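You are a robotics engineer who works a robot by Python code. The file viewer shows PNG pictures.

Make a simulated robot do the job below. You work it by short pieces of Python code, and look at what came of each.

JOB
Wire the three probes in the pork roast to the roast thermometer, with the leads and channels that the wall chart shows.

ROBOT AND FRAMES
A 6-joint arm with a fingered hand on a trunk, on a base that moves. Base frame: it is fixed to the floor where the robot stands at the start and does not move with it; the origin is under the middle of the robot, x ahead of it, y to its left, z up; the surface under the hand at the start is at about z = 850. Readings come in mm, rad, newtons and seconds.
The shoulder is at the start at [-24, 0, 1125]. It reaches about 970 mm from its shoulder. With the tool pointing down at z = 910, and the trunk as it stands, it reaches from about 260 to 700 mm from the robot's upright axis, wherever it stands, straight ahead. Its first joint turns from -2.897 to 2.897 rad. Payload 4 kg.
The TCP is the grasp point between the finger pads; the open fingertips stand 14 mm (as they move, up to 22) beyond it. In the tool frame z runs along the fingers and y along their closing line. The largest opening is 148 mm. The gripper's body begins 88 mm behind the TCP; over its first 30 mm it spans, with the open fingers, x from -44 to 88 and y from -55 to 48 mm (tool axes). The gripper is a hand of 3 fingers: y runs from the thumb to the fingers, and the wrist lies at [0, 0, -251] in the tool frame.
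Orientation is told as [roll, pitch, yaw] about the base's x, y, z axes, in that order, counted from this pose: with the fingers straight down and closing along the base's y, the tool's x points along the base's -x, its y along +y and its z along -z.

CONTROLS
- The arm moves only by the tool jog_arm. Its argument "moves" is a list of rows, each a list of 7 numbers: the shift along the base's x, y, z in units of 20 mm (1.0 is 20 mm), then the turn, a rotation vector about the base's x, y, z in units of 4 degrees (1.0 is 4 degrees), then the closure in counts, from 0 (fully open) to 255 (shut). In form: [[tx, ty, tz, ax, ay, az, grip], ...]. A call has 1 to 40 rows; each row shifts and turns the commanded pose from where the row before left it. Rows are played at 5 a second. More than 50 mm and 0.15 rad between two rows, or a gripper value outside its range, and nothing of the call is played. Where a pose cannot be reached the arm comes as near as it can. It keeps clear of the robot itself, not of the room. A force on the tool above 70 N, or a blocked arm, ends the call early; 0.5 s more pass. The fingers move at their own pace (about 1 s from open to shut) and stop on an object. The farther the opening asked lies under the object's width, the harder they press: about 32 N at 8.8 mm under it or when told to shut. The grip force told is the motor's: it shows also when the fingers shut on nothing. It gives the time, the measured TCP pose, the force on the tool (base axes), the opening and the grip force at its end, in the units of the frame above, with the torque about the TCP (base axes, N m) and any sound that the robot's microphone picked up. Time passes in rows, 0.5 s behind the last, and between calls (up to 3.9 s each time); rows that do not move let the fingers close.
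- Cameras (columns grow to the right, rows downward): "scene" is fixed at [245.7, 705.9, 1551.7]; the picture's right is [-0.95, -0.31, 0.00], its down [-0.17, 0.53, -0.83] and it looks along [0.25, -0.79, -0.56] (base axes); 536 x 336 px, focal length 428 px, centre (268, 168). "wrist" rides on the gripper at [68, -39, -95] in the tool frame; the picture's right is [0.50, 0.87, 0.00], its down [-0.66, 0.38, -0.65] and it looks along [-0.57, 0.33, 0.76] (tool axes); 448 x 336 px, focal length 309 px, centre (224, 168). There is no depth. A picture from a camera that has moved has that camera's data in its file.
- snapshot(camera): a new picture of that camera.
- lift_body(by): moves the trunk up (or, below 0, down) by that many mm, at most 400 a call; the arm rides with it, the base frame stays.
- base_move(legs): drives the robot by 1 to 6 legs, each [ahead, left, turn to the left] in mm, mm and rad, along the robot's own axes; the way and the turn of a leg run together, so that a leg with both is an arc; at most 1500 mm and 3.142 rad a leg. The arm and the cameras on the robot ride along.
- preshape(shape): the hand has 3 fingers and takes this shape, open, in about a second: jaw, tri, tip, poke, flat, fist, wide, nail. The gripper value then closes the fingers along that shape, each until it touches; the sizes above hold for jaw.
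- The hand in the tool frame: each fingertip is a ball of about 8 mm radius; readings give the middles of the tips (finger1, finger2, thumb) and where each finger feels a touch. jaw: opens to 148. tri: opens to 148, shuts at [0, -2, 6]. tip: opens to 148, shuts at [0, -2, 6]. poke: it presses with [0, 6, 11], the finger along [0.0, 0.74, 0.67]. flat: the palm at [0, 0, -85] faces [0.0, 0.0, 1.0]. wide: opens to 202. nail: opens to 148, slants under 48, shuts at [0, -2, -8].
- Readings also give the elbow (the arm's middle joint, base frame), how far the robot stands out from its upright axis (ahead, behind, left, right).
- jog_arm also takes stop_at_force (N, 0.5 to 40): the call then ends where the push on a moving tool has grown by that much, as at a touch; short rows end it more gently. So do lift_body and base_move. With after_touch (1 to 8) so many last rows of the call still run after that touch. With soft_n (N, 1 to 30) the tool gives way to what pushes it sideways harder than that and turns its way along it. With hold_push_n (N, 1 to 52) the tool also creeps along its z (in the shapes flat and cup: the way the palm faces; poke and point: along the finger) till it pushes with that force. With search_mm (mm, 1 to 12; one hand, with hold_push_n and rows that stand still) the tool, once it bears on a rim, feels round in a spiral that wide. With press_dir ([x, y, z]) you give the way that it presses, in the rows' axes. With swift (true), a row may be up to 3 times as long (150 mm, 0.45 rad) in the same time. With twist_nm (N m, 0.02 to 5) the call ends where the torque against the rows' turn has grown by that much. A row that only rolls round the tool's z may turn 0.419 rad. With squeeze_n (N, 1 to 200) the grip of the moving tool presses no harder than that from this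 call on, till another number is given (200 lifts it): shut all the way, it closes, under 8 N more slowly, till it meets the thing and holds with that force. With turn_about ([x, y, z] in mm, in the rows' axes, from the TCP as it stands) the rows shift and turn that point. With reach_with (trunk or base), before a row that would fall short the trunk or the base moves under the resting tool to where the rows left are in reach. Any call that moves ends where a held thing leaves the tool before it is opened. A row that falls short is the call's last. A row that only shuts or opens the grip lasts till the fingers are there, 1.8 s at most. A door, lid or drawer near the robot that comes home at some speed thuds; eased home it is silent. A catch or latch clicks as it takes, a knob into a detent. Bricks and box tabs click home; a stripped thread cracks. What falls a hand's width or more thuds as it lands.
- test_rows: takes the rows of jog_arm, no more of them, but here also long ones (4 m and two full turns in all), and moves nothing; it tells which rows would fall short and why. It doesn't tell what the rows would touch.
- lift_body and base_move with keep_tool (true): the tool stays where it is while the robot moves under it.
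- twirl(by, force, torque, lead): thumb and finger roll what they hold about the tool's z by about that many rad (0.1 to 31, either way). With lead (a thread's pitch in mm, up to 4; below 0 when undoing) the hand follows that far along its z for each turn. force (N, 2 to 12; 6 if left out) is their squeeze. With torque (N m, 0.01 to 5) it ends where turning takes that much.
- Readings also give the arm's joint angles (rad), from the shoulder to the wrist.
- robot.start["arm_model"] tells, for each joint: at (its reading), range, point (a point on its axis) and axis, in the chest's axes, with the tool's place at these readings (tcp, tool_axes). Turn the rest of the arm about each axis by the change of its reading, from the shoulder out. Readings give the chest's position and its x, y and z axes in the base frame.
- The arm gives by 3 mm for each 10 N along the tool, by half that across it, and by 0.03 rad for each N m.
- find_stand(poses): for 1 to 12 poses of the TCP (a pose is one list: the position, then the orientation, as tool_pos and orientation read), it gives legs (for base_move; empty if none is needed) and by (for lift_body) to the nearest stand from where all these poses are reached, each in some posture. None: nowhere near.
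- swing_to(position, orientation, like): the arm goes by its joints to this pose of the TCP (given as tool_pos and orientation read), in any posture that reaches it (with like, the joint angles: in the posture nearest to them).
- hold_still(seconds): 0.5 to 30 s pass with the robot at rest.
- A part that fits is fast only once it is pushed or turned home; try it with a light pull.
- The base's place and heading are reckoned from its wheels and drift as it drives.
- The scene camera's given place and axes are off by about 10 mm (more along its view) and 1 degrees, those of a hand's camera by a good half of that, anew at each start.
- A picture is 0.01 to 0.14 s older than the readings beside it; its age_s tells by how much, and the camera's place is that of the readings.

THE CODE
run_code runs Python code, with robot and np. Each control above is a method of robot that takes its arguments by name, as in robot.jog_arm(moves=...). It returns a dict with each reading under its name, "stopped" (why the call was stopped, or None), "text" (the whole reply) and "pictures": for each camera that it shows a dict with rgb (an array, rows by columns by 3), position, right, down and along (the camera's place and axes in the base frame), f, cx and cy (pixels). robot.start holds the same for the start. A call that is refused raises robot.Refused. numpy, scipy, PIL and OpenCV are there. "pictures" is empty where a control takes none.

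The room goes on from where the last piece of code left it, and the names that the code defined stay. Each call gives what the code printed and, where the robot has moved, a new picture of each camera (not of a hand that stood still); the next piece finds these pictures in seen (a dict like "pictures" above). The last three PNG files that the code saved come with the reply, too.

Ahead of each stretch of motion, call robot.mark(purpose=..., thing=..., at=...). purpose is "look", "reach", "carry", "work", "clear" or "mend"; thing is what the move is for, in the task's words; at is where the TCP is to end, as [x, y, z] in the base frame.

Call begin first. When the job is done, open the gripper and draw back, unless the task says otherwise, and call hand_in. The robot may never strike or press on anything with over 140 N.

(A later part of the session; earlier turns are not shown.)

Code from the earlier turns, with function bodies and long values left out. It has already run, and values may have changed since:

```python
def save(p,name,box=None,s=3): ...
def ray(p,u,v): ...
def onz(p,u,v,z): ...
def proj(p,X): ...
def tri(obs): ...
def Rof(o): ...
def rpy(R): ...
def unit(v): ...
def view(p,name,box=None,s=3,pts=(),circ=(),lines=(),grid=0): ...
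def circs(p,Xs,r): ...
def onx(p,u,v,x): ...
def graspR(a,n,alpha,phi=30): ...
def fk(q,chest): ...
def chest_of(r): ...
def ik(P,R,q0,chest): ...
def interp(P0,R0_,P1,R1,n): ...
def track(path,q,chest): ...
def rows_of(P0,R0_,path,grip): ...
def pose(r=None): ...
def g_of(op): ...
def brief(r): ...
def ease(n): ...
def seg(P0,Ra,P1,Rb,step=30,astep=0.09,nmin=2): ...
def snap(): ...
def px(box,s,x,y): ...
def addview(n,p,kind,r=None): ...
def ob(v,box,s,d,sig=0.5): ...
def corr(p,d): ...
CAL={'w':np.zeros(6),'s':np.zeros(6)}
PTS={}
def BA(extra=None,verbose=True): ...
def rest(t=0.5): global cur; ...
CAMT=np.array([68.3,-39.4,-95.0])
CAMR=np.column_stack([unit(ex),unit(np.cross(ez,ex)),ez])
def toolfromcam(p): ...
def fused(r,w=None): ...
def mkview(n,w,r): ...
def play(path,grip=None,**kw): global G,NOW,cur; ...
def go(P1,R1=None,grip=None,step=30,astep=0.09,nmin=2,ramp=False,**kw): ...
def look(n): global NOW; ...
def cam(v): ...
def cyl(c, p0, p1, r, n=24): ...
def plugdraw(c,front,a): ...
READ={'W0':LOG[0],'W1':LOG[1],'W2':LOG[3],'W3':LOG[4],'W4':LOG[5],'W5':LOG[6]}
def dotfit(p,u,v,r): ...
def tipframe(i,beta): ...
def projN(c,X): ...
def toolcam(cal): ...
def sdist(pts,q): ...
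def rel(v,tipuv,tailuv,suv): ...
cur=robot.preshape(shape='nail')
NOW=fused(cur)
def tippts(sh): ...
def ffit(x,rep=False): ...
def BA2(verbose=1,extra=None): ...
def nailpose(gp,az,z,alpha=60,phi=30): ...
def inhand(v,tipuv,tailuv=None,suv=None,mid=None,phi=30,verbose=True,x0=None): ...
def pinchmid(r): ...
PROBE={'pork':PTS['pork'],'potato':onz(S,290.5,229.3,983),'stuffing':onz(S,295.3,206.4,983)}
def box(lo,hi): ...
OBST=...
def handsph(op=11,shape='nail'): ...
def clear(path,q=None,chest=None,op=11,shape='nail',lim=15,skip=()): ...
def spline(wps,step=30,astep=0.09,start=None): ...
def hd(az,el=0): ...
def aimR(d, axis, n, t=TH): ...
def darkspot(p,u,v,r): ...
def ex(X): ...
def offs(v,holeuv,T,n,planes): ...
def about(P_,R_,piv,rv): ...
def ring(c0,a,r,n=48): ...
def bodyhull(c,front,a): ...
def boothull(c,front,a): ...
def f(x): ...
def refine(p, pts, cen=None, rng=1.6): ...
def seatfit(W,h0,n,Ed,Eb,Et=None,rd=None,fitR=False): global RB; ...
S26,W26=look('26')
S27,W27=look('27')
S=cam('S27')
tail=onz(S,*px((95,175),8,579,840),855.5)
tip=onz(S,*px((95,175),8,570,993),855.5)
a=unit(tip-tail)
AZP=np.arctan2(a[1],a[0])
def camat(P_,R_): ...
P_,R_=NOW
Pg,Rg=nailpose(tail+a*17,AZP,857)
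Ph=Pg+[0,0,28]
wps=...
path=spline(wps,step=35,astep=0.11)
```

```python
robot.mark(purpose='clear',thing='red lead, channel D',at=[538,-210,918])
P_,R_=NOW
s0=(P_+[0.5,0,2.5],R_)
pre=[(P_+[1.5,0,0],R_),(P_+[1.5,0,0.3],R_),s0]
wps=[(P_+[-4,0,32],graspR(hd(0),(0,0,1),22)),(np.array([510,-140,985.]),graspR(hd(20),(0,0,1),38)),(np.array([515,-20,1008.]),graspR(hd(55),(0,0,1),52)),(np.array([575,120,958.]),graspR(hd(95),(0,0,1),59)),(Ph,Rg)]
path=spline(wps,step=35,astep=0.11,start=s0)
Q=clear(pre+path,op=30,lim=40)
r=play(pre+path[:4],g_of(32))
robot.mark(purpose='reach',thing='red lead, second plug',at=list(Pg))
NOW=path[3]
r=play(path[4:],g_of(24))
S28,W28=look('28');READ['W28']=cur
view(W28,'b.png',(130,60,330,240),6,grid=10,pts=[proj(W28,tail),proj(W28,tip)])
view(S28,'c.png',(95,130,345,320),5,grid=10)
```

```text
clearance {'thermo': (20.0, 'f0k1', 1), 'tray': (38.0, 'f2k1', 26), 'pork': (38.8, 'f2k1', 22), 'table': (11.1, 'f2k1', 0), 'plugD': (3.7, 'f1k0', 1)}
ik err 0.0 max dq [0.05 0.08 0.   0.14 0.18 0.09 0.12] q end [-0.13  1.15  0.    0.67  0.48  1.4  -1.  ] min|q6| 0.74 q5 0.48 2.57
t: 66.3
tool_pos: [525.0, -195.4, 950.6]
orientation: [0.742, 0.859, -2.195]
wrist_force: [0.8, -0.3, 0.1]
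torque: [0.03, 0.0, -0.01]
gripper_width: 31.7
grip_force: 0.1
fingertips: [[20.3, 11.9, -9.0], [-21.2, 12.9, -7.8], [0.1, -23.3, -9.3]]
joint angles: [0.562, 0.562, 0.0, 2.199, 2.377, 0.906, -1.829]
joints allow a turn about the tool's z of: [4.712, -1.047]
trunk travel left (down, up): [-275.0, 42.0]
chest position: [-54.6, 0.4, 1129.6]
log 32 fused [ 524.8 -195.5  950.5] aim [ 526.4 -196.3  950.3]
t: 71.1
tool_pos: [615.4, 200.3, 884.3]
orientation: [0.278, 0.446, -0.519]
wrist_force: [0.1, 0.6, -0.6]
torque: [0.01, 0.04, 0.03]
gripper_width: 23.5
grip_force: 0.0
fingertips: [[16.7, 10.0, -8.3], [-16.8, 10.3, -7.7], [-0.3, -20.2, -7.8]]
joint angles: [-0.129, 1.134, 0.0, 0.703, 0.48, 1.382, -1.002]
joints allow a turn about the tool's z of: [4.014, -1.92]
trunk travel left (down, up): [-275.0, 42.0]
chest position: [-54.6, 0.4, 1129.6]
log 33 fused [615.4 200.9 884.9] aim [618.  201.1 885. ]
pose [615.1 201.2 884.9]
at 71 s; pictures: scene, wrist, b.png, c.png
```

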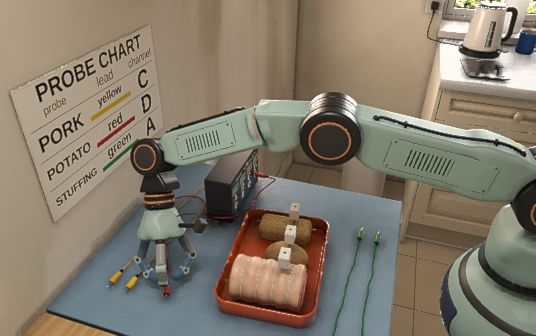

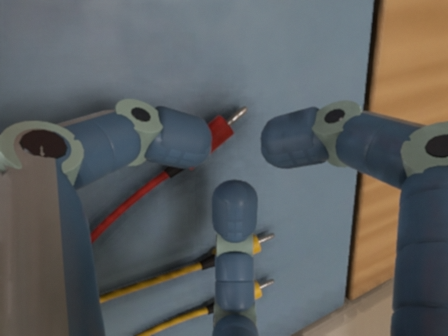

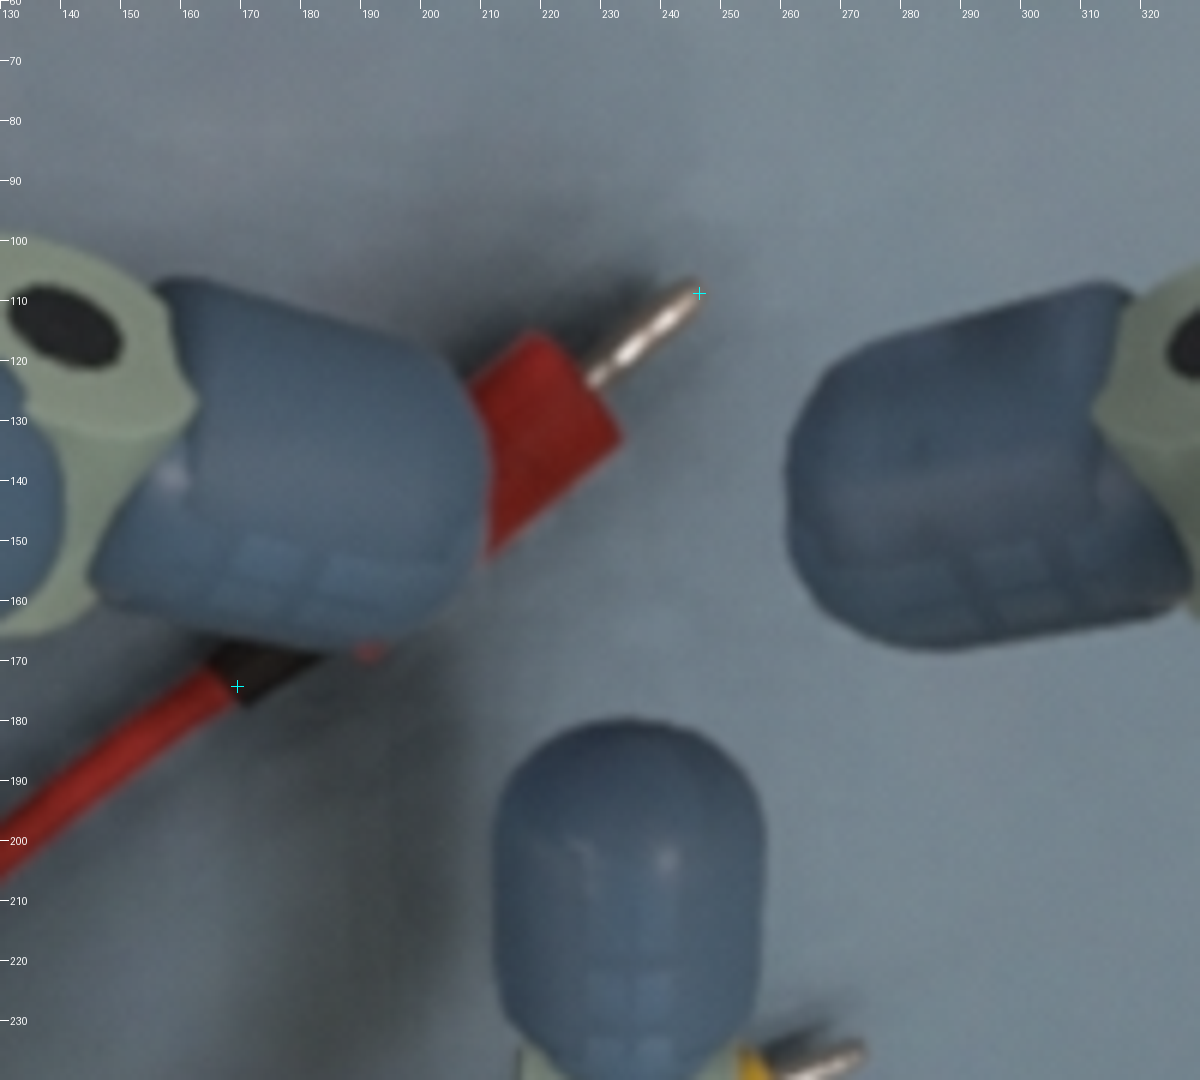

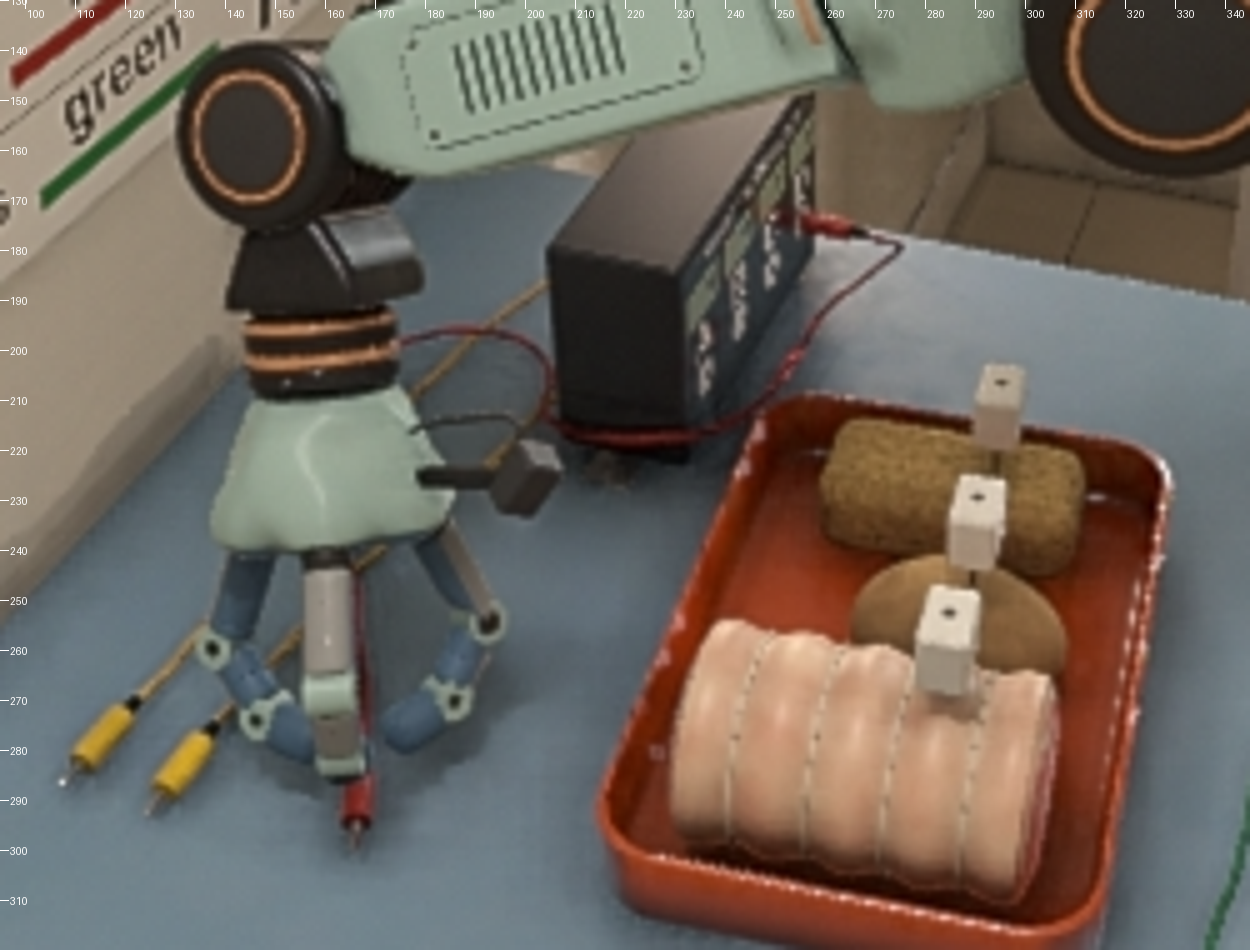

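```python
def lying(W,tipuv,tailuv):
    tip=onz(W,*tipuv,855.5);tail=onz(W,*tailuv,855.5);a=unit(tip-tail);L=np.linalg.norm(tip-tail);az=np.arctan2(a[1],a[0])
    tail=(tip+tail)/2-a*25.4;print('tail',tail.round(1),'az',np.degrees(az).round(1),'len',L.round(1));return tail,a,az
def pick(Pg,Rg,op=24):
    P_,R_=NOW
    Pa=Pg.copy();Pa[2]=866;Pb=Pg.copy();Pb[2]=852.5
    path=interp(P_,R_,Pa,Rg,max(2,int(np.linalg.norm(Pa-P_)/6)))+interp(Pa,Rg,Pb,Rg,6)
    g=[g_of(op)]*len(path)+[255]*8
    path+=[(Pb-[0,0,z],Rg) for z in (0.5,0.9,1.3,1.6,1.6,1.6,1.6,1.6)]
    return play(path,g,stop_at_force=2.5,after_touch=8,squeeze_n=5)
B=((130,60),6)
tail,a,AZP=lying(W28,px(*B,697,288),px(*B,226,686))
Pg,Rg=nailpose(tail+a*17.5,AZP,857);print(Pg,(Pg-tail)@a)
r=pick(Pg,Rg)
S29,W29=look('29');READ['W29']=cur
view(W29,'b.png',(140,70,340,240),6,grid=10)
```

```text
tail [629.1 177.5 855.5] az 116.6 len 50.7
[617.471 200.686 857.   ] 25.908587988004857
t: 75.7
tool_pos: [618.5, 201.3, 858.7]
orientation: [0.285, 0.445, -0.518]
wrist_force: [-0.2, 0.8, 6.8]
mean force: [-0.54, 1.34, 7.99]
torque: [-0.05, -0.02, -0.01]
gripper_width: 10.4
grip_force: 5.1
fingertips: [[4.7, 2.9, -11.2], [-11.4, 7.7, -8.0], [-0.3, -15.4, -8.6]]
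touch: [[-0.3, 0.3, -5.3], [-9.2, 2.0, -1.7], [-5.5, -10.0, -0.6]]
joint angles: [-0.127, 1.194, 0.0, 0.661, 0.485, 1.367, -1.014]
joints allow a turn about the tool's z of: [4.014, -1.92]
a touch in row 9; it went on from row 10
trunk travel left (down, up): [-275.0, 42.0]
chest position: [-55.1, 0.3, 1129.6]
log 34 fused [617.9 201.5 858.3] aim [617.5 200.7 850.9]
pose [618.  201.2 858.5]
at 76 s; pictures: scene, wrist, b.png
```

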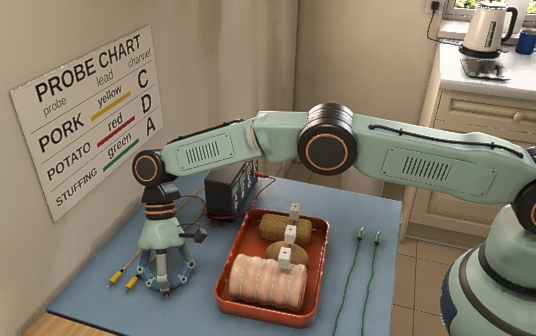

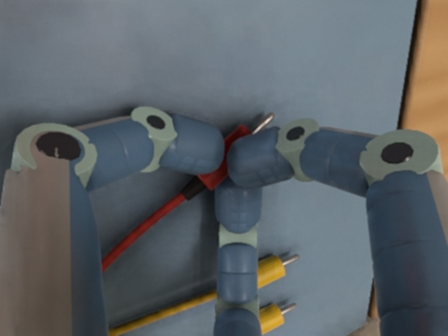

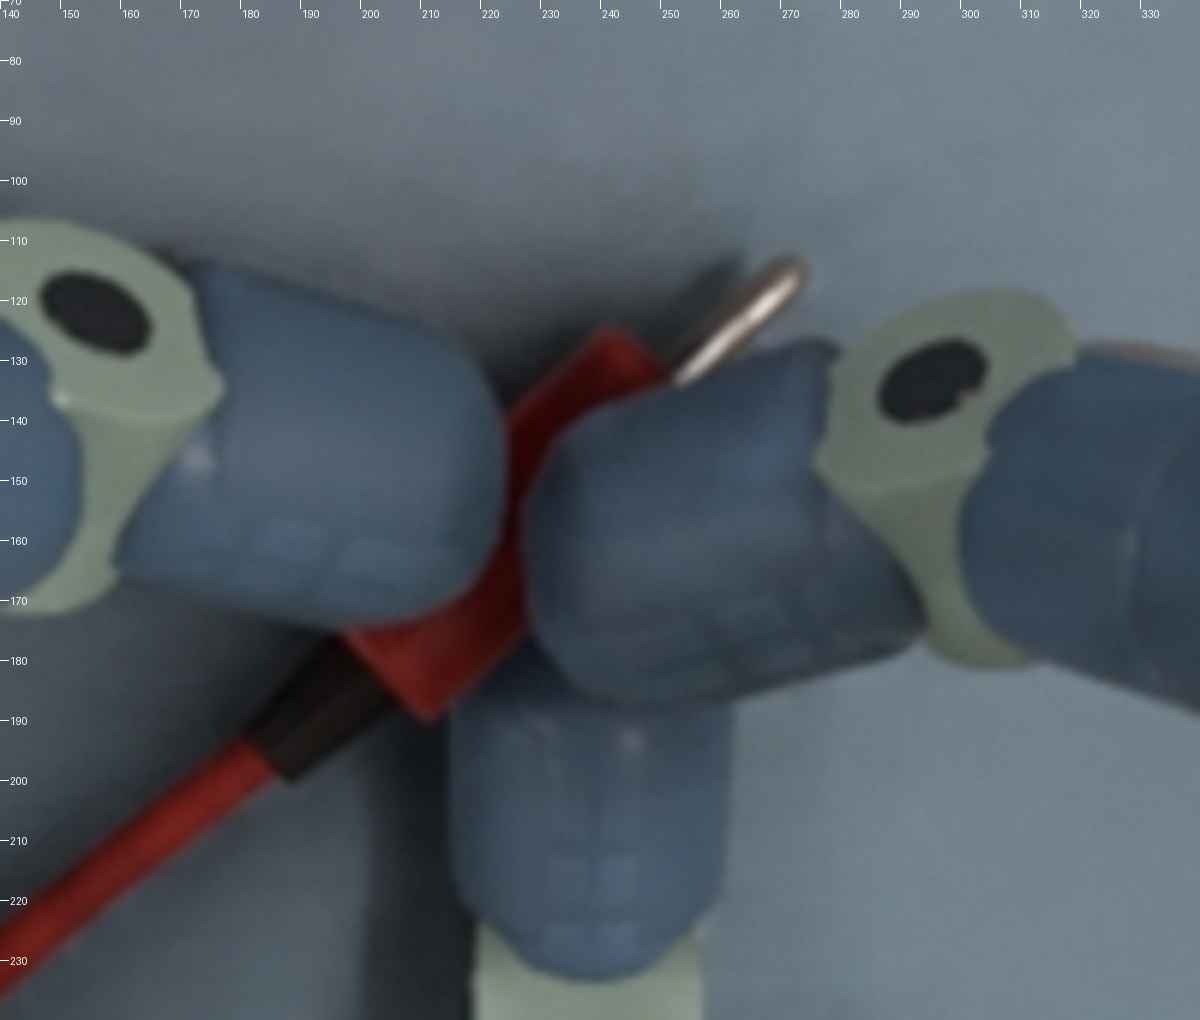

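```python
robot.mark(purpose='carry',thing='red lead, second plug, to the potato probe',at=[618,201,890])
P_,R_=NOW
path=[(P_+[0,0,z],R_) for z in (2,5,9,14,20,27,33)]
r=play(path,255)
S30,W30=look('30');READ['W30']=cur
view(W30,'b.png',(140,70,340,240),6,grid=10)
view(S30,'c.png',(120,230,220,310),10,grid=10)
```

```text
t: 77.6
tool_pos: [617.8, 200.0, 886.7]
orientation: [0.282, 0.446, -0.518]
wrist_force: [0.0, 0.0, 0.2]
torque: [-0.02, -0.01, 0.04]
gripper_width: 8.9
grip_force: 3.2
fingertips: [[5.1, 3.3, -9.0], [-11.4, 7.7, -8.0], [0.0, -15.0, -7.5]]
touch: [-, [-8.6, 0.7, -0.7], [-4.5, -9.7, -0.8]]
joint angles: [-0.126, 1.141, 0.0, 0.681, 0.482, 1.396, -0.998]
joints allow a turn about the tool's z of: [4.014, -1.92]
trunk travel left (down, up): [-275.0, 42.0]
chest position: [-54.5, 0.4, 1129.6]
log 35 fused [617.8 200.3 887.5] aim [618.  201.2 891.5]
pose [617.8 200.3 887.3]
at 78 s; pictures: scene, wrist, b.png, c.png
```

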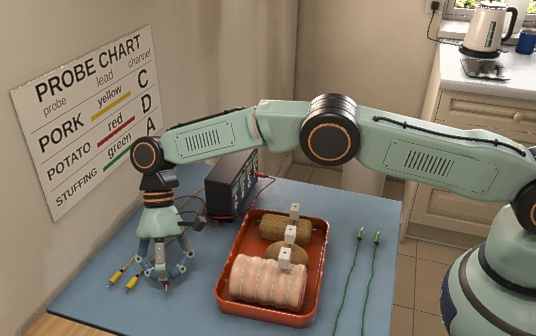

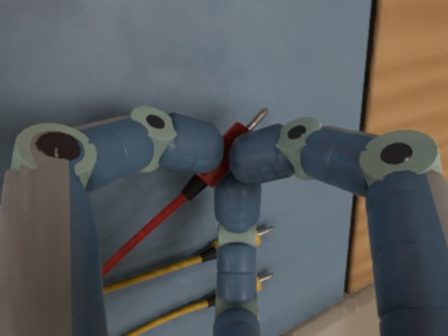

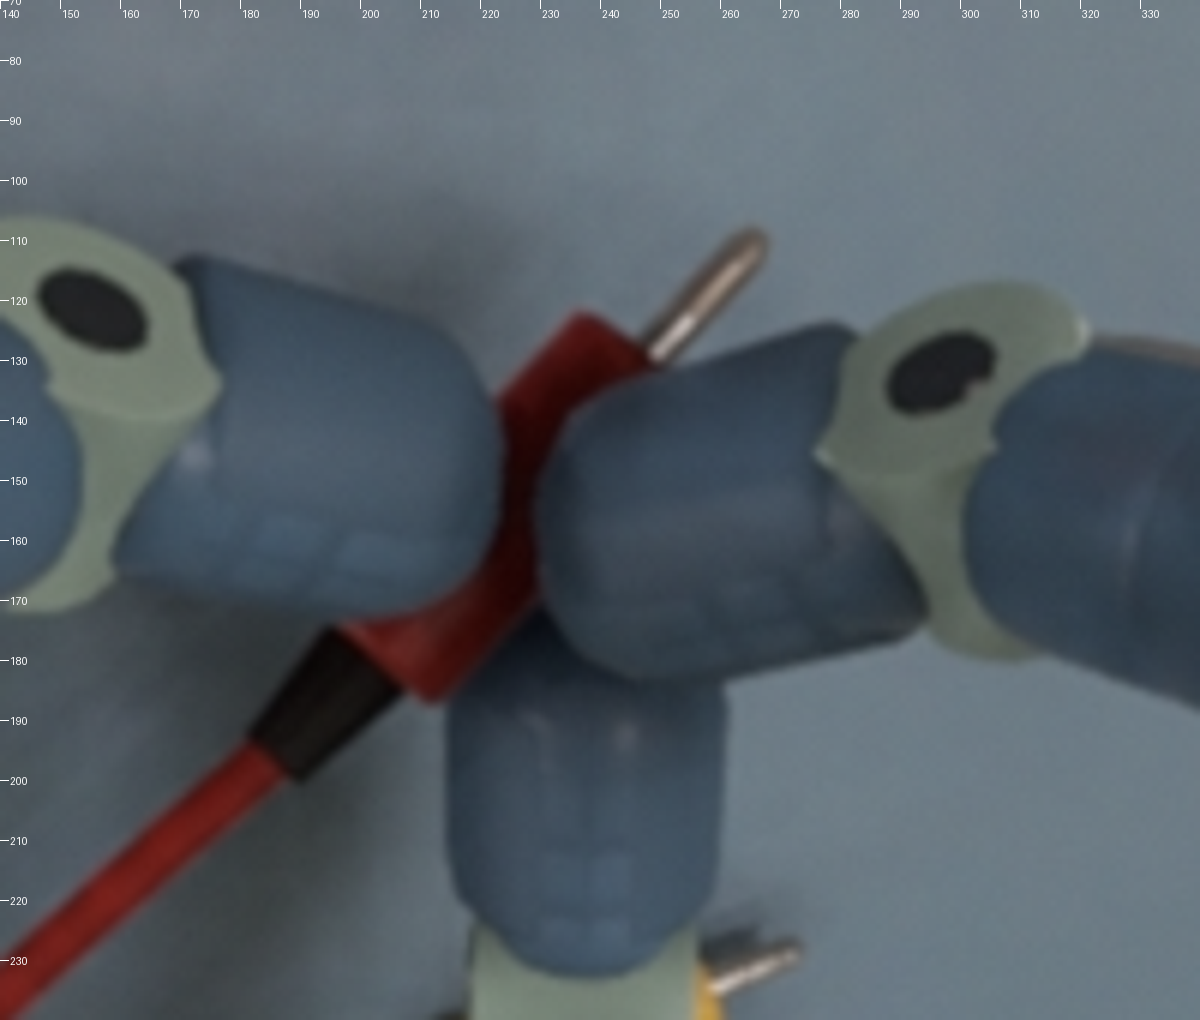

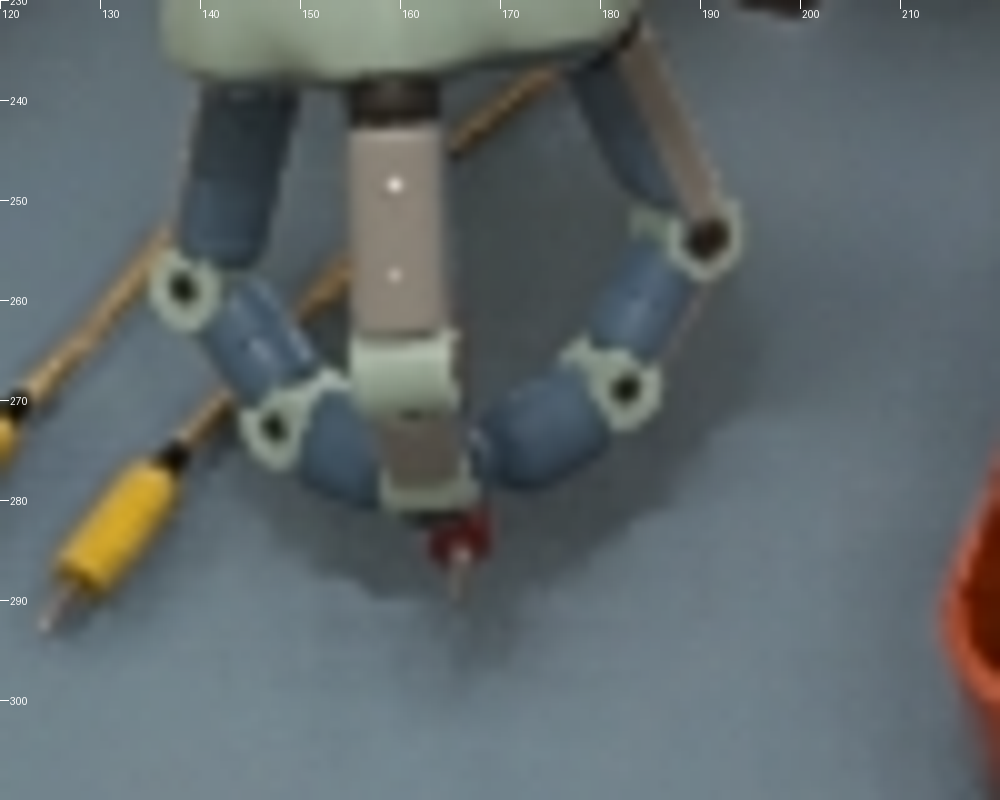

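```python
B=((140,70),6)
T,d=inhand('30',px(*B,757,238),px(*B,272,757),px((120,230),10,456,595),pinchmid(cur))
P_,R_=NOW
r=play([(P_,R_)]*6,255,squeeze_n=13)
S31,W31=look('31');READ['W31']=cur
view(W31,'b.png',(140,70,340,240),6,grid=10)
view(S31,'c.png',(120,230,220,310),10,grid=10)
```

```text
tip [16.   6.1 19. ] dir [0.707 0.361 0.608] alpha 52.5 yaw -2.4 res [ 0.4  0.3  0.  -0.1  0.5  1.6  1.5 -0.1  1.1 -0.5]
pinch to front 18.8
t: 79.0
tool_pos: [617.8, 200.1, 886.5]
orientation: [0.282, 0.446, -0.518]
wrist_force: [-0.5, 0.7, -0.9]
mean force: [0.03, 0.17, -0.2]
torque: [0.01, -0.01, -0.02]
gripper_width: 8.1
grip_force: 6.3
fingertips: [[1.0, -0.1, -13.8], [-11.4, 7.7, -8.0], [0.0, -15.0, -7.5]]
touch: [-, [-7.7, 1.7, -1.4], [-5.4, -10.0, -1.4]]
joint angles: [-0.126, 1.143, 0.0, 0.681, 0.482, 1.396, -0.998]
joints allow a turn about the tool's z of: [4.014, -1.92]
trunk travel left (down, up): [-275.0, 42.0]
chest position: [-54.5, 0.4, 1129.6]
log 36 fused [617.6 200.3 886.7] aim [617.8 200.3 887.3]
pose [617.6 200.3 886.8]
at 79 s; pictures: scene, wrist, b.png, c.png
```

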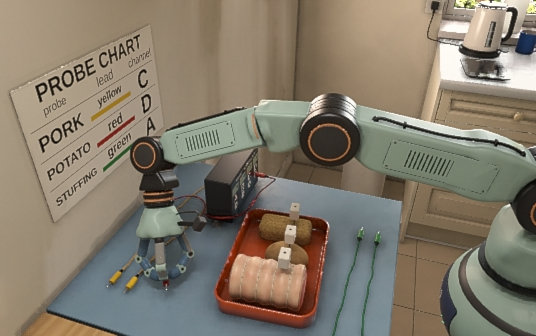

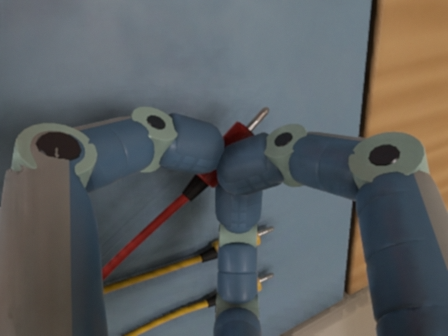

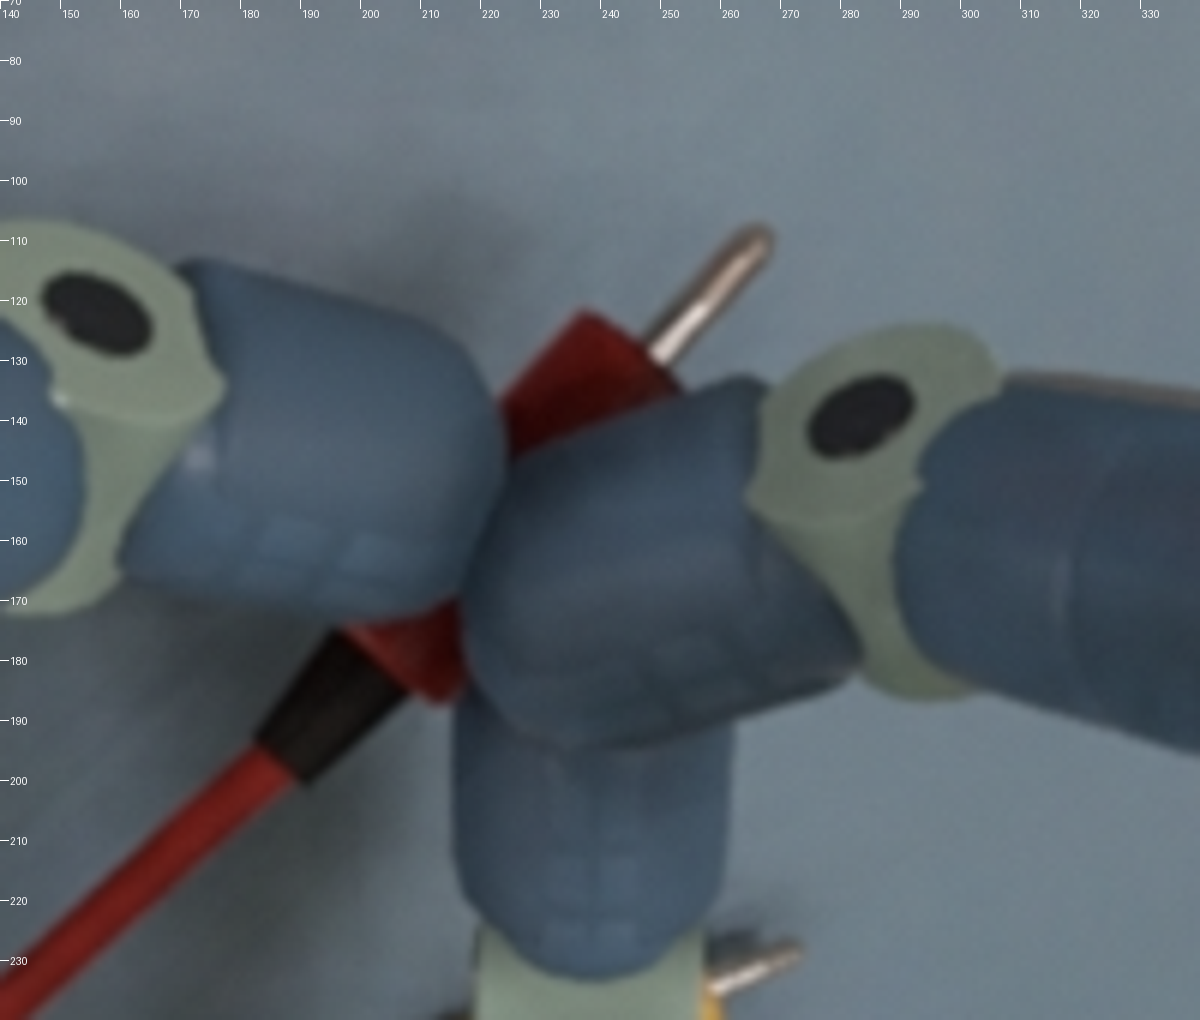

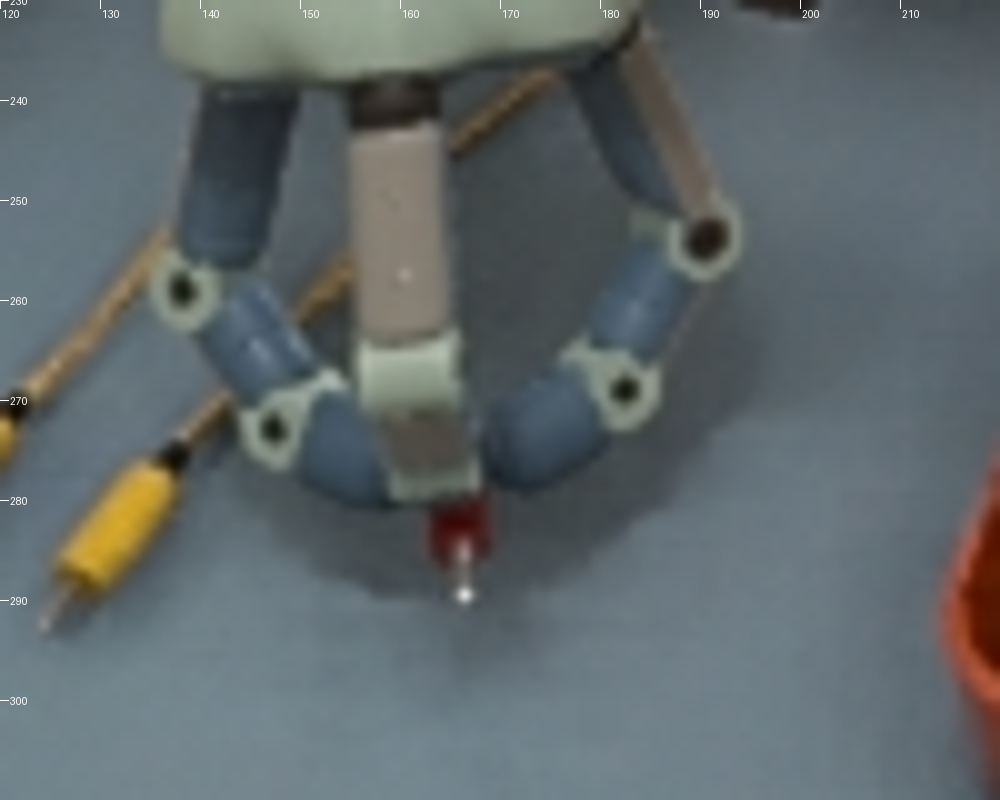

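```python
T,d=inhand('31',px(*B,762,235),px(*B,277,757),px((120,230),10,464,598),pinchmid(cur))
P_,R_=NOW
for naz in (140,150,165):
    Rp=aimR(d,[0,0,-1],hd(naz));Pp=np.array([399,60,1005.])-Rp@T
    Rm=aimR(d,hd((117+naz)/2,-45),[0,0,1])
    path=spline([(np.array([585,175,965.]),aimR(d,hd(120,-15),[0,0,1])),(np.array([490,115,1035.]),aimR(d,hd(naz-12,-55),[0,0,1])),(Pp,Rp)],step=30,astep=0.1)
    print(naz,Pp,len(path));Q=clear(path,lim=40)
    Pi=PROBE['potato']+[0,0,-9]-Rp@T
    print(robot.test_rows(moves=rows_of(P_,R_,path+[(Pi,Rp)],255))['text'].split('\n')[0])
    Q=clear([(Pi,Rp)],q=Q[-1],lim=40)
```

```text
tip [16.6  6.1 18.6] dir [0.715 0.354 0.602] alpha 52.9 yaw -2.9 res [ 0.4  0.1 -0.  -0.1  0.7  0.6  1.2 -0.2  1.5 -0.7]
pinch to front 19.2
140 [ 396.581   63.964 1030.211] 21
clearance {'p_pork': (34.2, 'f0k1.5', 17), 'p_potato': (31.4, 'f0k1', 20)}
ik err 0.0 max dq [0.04 0.08 0.   0.1  0.18 0.06 0.16] q end [-0.62  0.14  0.    2.46 -1.61  0.91  0.55] min|q6| 0.73 q5 -1.61 0.47
every row is in reach
clearance {'pork': (9.3, 'f0k2', 0), 'potato': (32.0, 'f0k1', 0), 'p_pork': (29.9, 'f0k2', 0), 'p_potato': (-7.2, 'f0k0', 0)}
ik err 0.0 max dq  q end [-0.59  0.31  0.    2.47 -1.77  0.92  0.78] min|q6| 0.92 q5 -1.77 -1.77
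150 [ 395.929   63.483 1030.211] 22
clearance {'p_pork': (38.0, 'f0k1', 17), 'p_potato': (32.1, 'f0k1', 20)}
ik err 0.0 max dq [0.04 0.08 0.   0.1  0.21 0.06 0.2 ] q end [-0.56  0.08  0.    2.55 -1.85  0.82  0.6 ] min|q6| 0.6 q5 -1.85 0.47
every row is in reach
clearance {'pork': (14.4, 'f0k2', 0), 'potato': (32.0, 'f0k1', 0), 'p_pork': (33.4, 'f1k1.5', 0), 'p_potato': (-5.2, 'f0k0', 0)}
ik err 0.7 max dq  q end [-0.53  0.27  0.    2.57 -2.04  0.88  0.85] min|q6| 0.88 q5 -2.04 -2.04
165 [ 395.132   62.57  1030.211] 23
clearance {'p_potato': (32.5, 'f0k1', 21)}
ik err 25.5 max dq [0.02 0.08 0.   0.11 0.34 0.09 0.33] q end [-0.43  0.02  0.    2.57 -2.15  0.61  0.57] min|q6| 0.38 q5 -2.15 0.47
would fall short: row 22, 23, 24 (row 22: joint 3 at its end (1 is at the shoulder); short by 8.0 mm and 0.035 rad; the last pose is in reach with the trunk moved by -150.0 mm; with reach_with the robot looks for a place from which the rows are in reach)
clearance {'pork': (28.1, 'f0k2', 0), 'potato': (32.0, 'f0k1', 0), 'p_pork': (33.6, 'f1k1.5', 0), 'p_potato': (-3.0, 'f0k0', 0)}
ik err 31.5 max dq  q end [-0.41  0.23  0.    2.57 -2.36  0.74  0.82] min|q6| 0.74 q5 -2.36 -2.36
at 79 s; pictures: scene, wrist
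```

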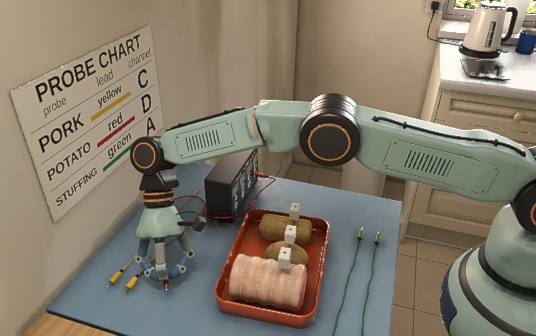

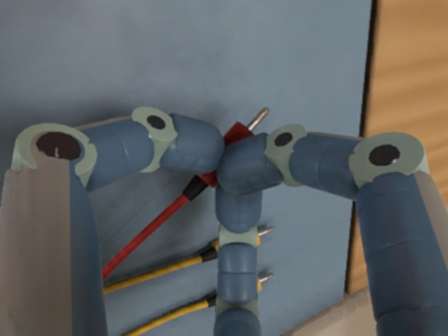

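```python
naz=139
Rp=aimR(d,[0,0,-1],hd(naz));Pp=np.array([399,60,1003.])-Rp@T
robot.mark(purpose='carry',thing='red lead, second plug, to the potato probe',at=list(PROBE['potato']-Rp@T))
path=spline([(np.array([585,175,965.]),aimR(d,hd(120,-15),[0,0,1])),(np.array([490,115,1035.]),aimR(d,hd(naz-12,-55),[0,0,1])),(Pp,Rp)],step=28,astep=0.1)
r=play(path,255,squeeze_n=20)
S32,W32=look('32');READ['W32']=cur
view(W32,'b.png',None,3,grid=20)
view(S32,'c.png',(240,170,350,280),10,grid=10)
```

```text
t: 83.6
tool_pos: [410.5, 70.6, 1031.1]
orientation: [-0.451, -0.746, -0.005]
wrist_force: [-1.3, -0.7, -0.2]
torque: [-0.03, 0.0, -0.01]
gripper_width: 0.0
grip_force: 3.1
fingertips: [[0.4, 1.3, -12.1], [-9.8, 7.9, -4.9], [-0.7, -11.4, -5.8]]
joint angles: [-0.588, 0.143, 0.0, 2.368, -1.473, 0.852, 0.422]
joints allow a turn about the tool's z of: [2.443, -3.316]
trunk travel left (down, up): [-275.0, 42.0]
chest position: [-54.4, 0.4, 1129.6]
stopped in row 21: the held thing left the tool; the commanded pose is now the measured one
log 37 fused [ 410.4   70.6 1031.3] aim [ 396.7   64.  1028.2]
pose [ 410.2   70.5 1031.3]
at 84 s; pictures: scene, wrist, b.png, c.png
```

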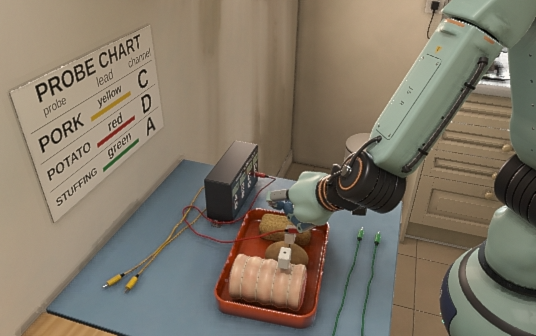

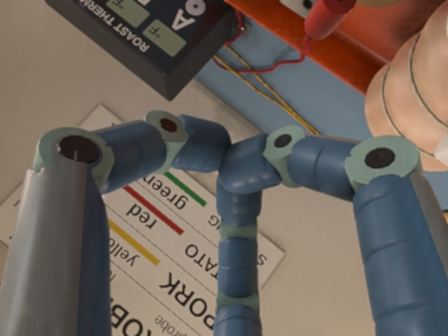

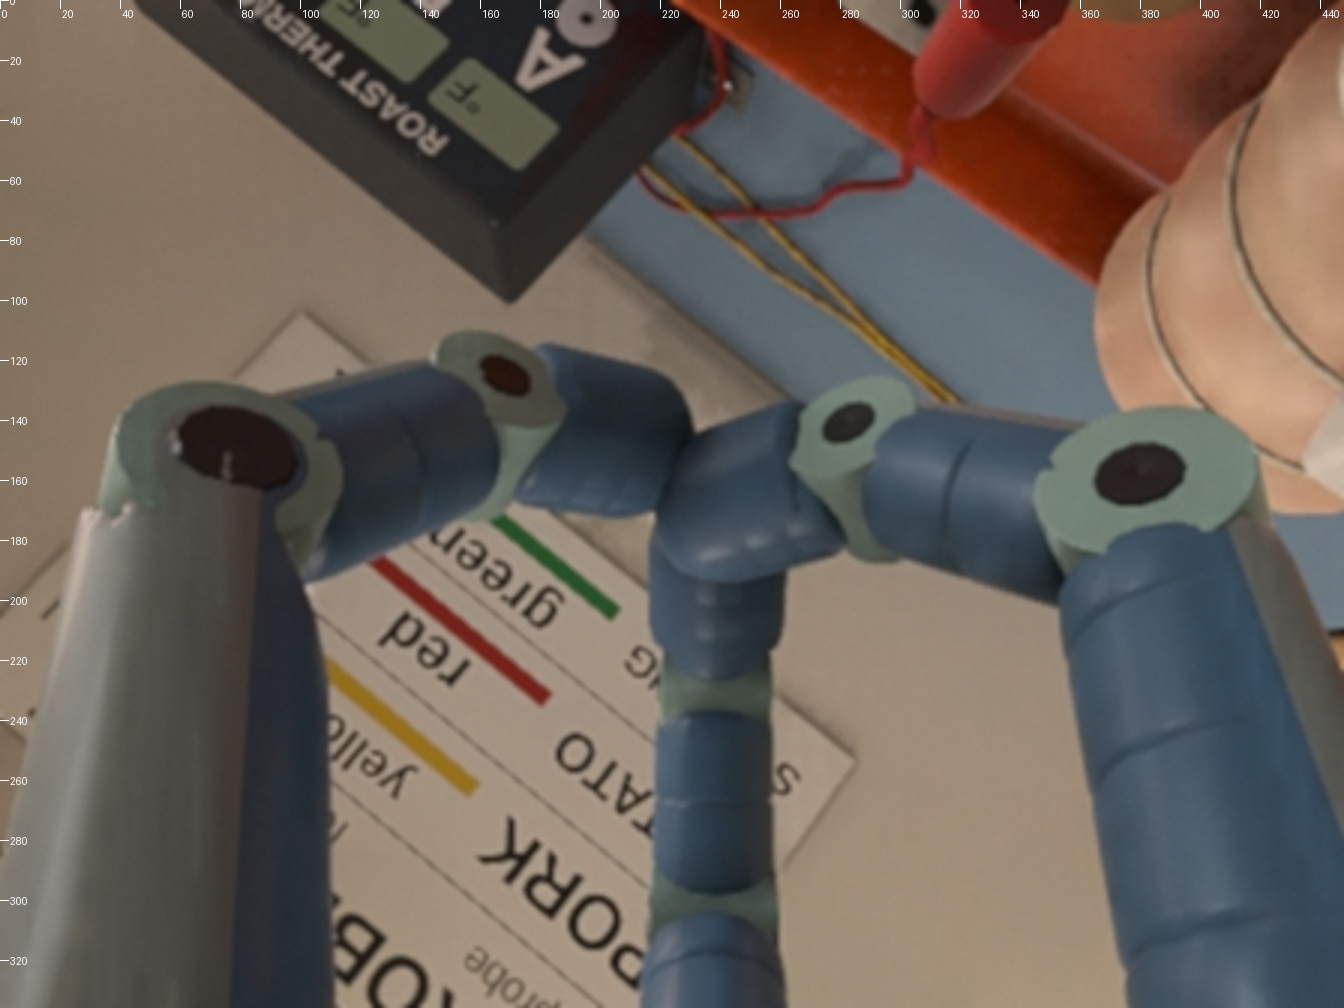

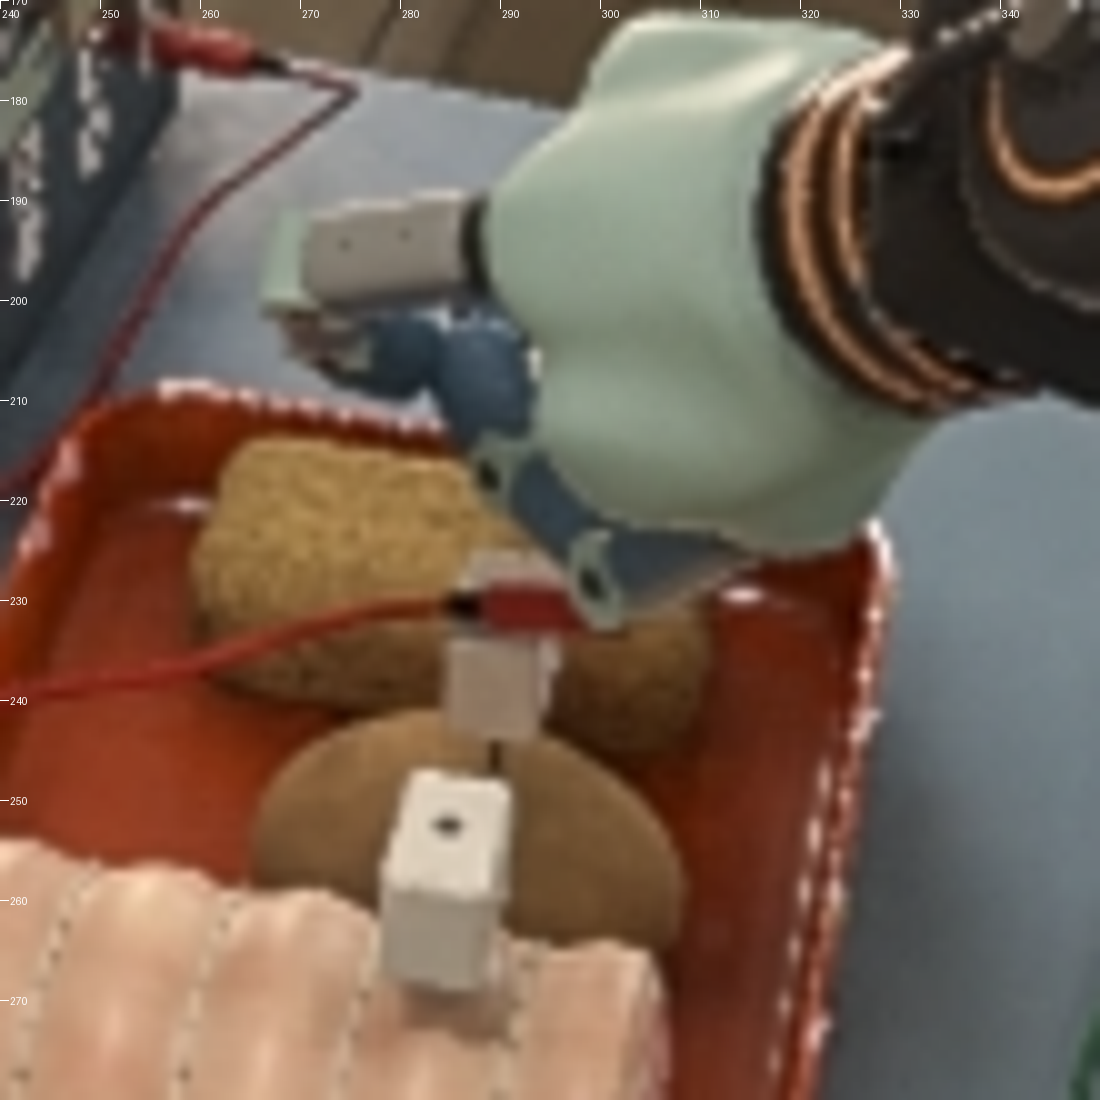

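```python
r=rest(1.0);brief(r)
S33,W33=look('33');READ['W33']=cur
view(W33,'b.png',(220,0,448,120),6,grid=10)
view(S33,'c.png',(90,150,350,320),5,grid=10)
view(S33,'a.png',(255,205,325,275),14,grid=10)
```

```text
t: 84.7
tool_pos: [410.2, 70.6, 1031.1]
orientation: [-0.452, -0.743, -0.004]
wrist_force: [0.0, 1.0, 0.0]
mean force: [0.17, 0.04, -0.11]
torque: [-0.01, 0.0, 0.02]
gripper_width: 0.0
grip_force: 20.3
fingertips: [[-1.2, 0.0, -12.8], [-9.1, 8.4, -5.3], [0.5, -9.5, -6.4]]
joint angles: [-0.588, 0.141, 0.0, 2.368, -1.473, 0.852, 0.422]
trunk travel left (down, up): [-275.0, 42.0]
chest position: [-54.6, 0.4, 1129.6]
pose [ 410.1   70.5 1031.6]
at 85 s; pictures: scene, wrist, b.png, c.png, a.png
```

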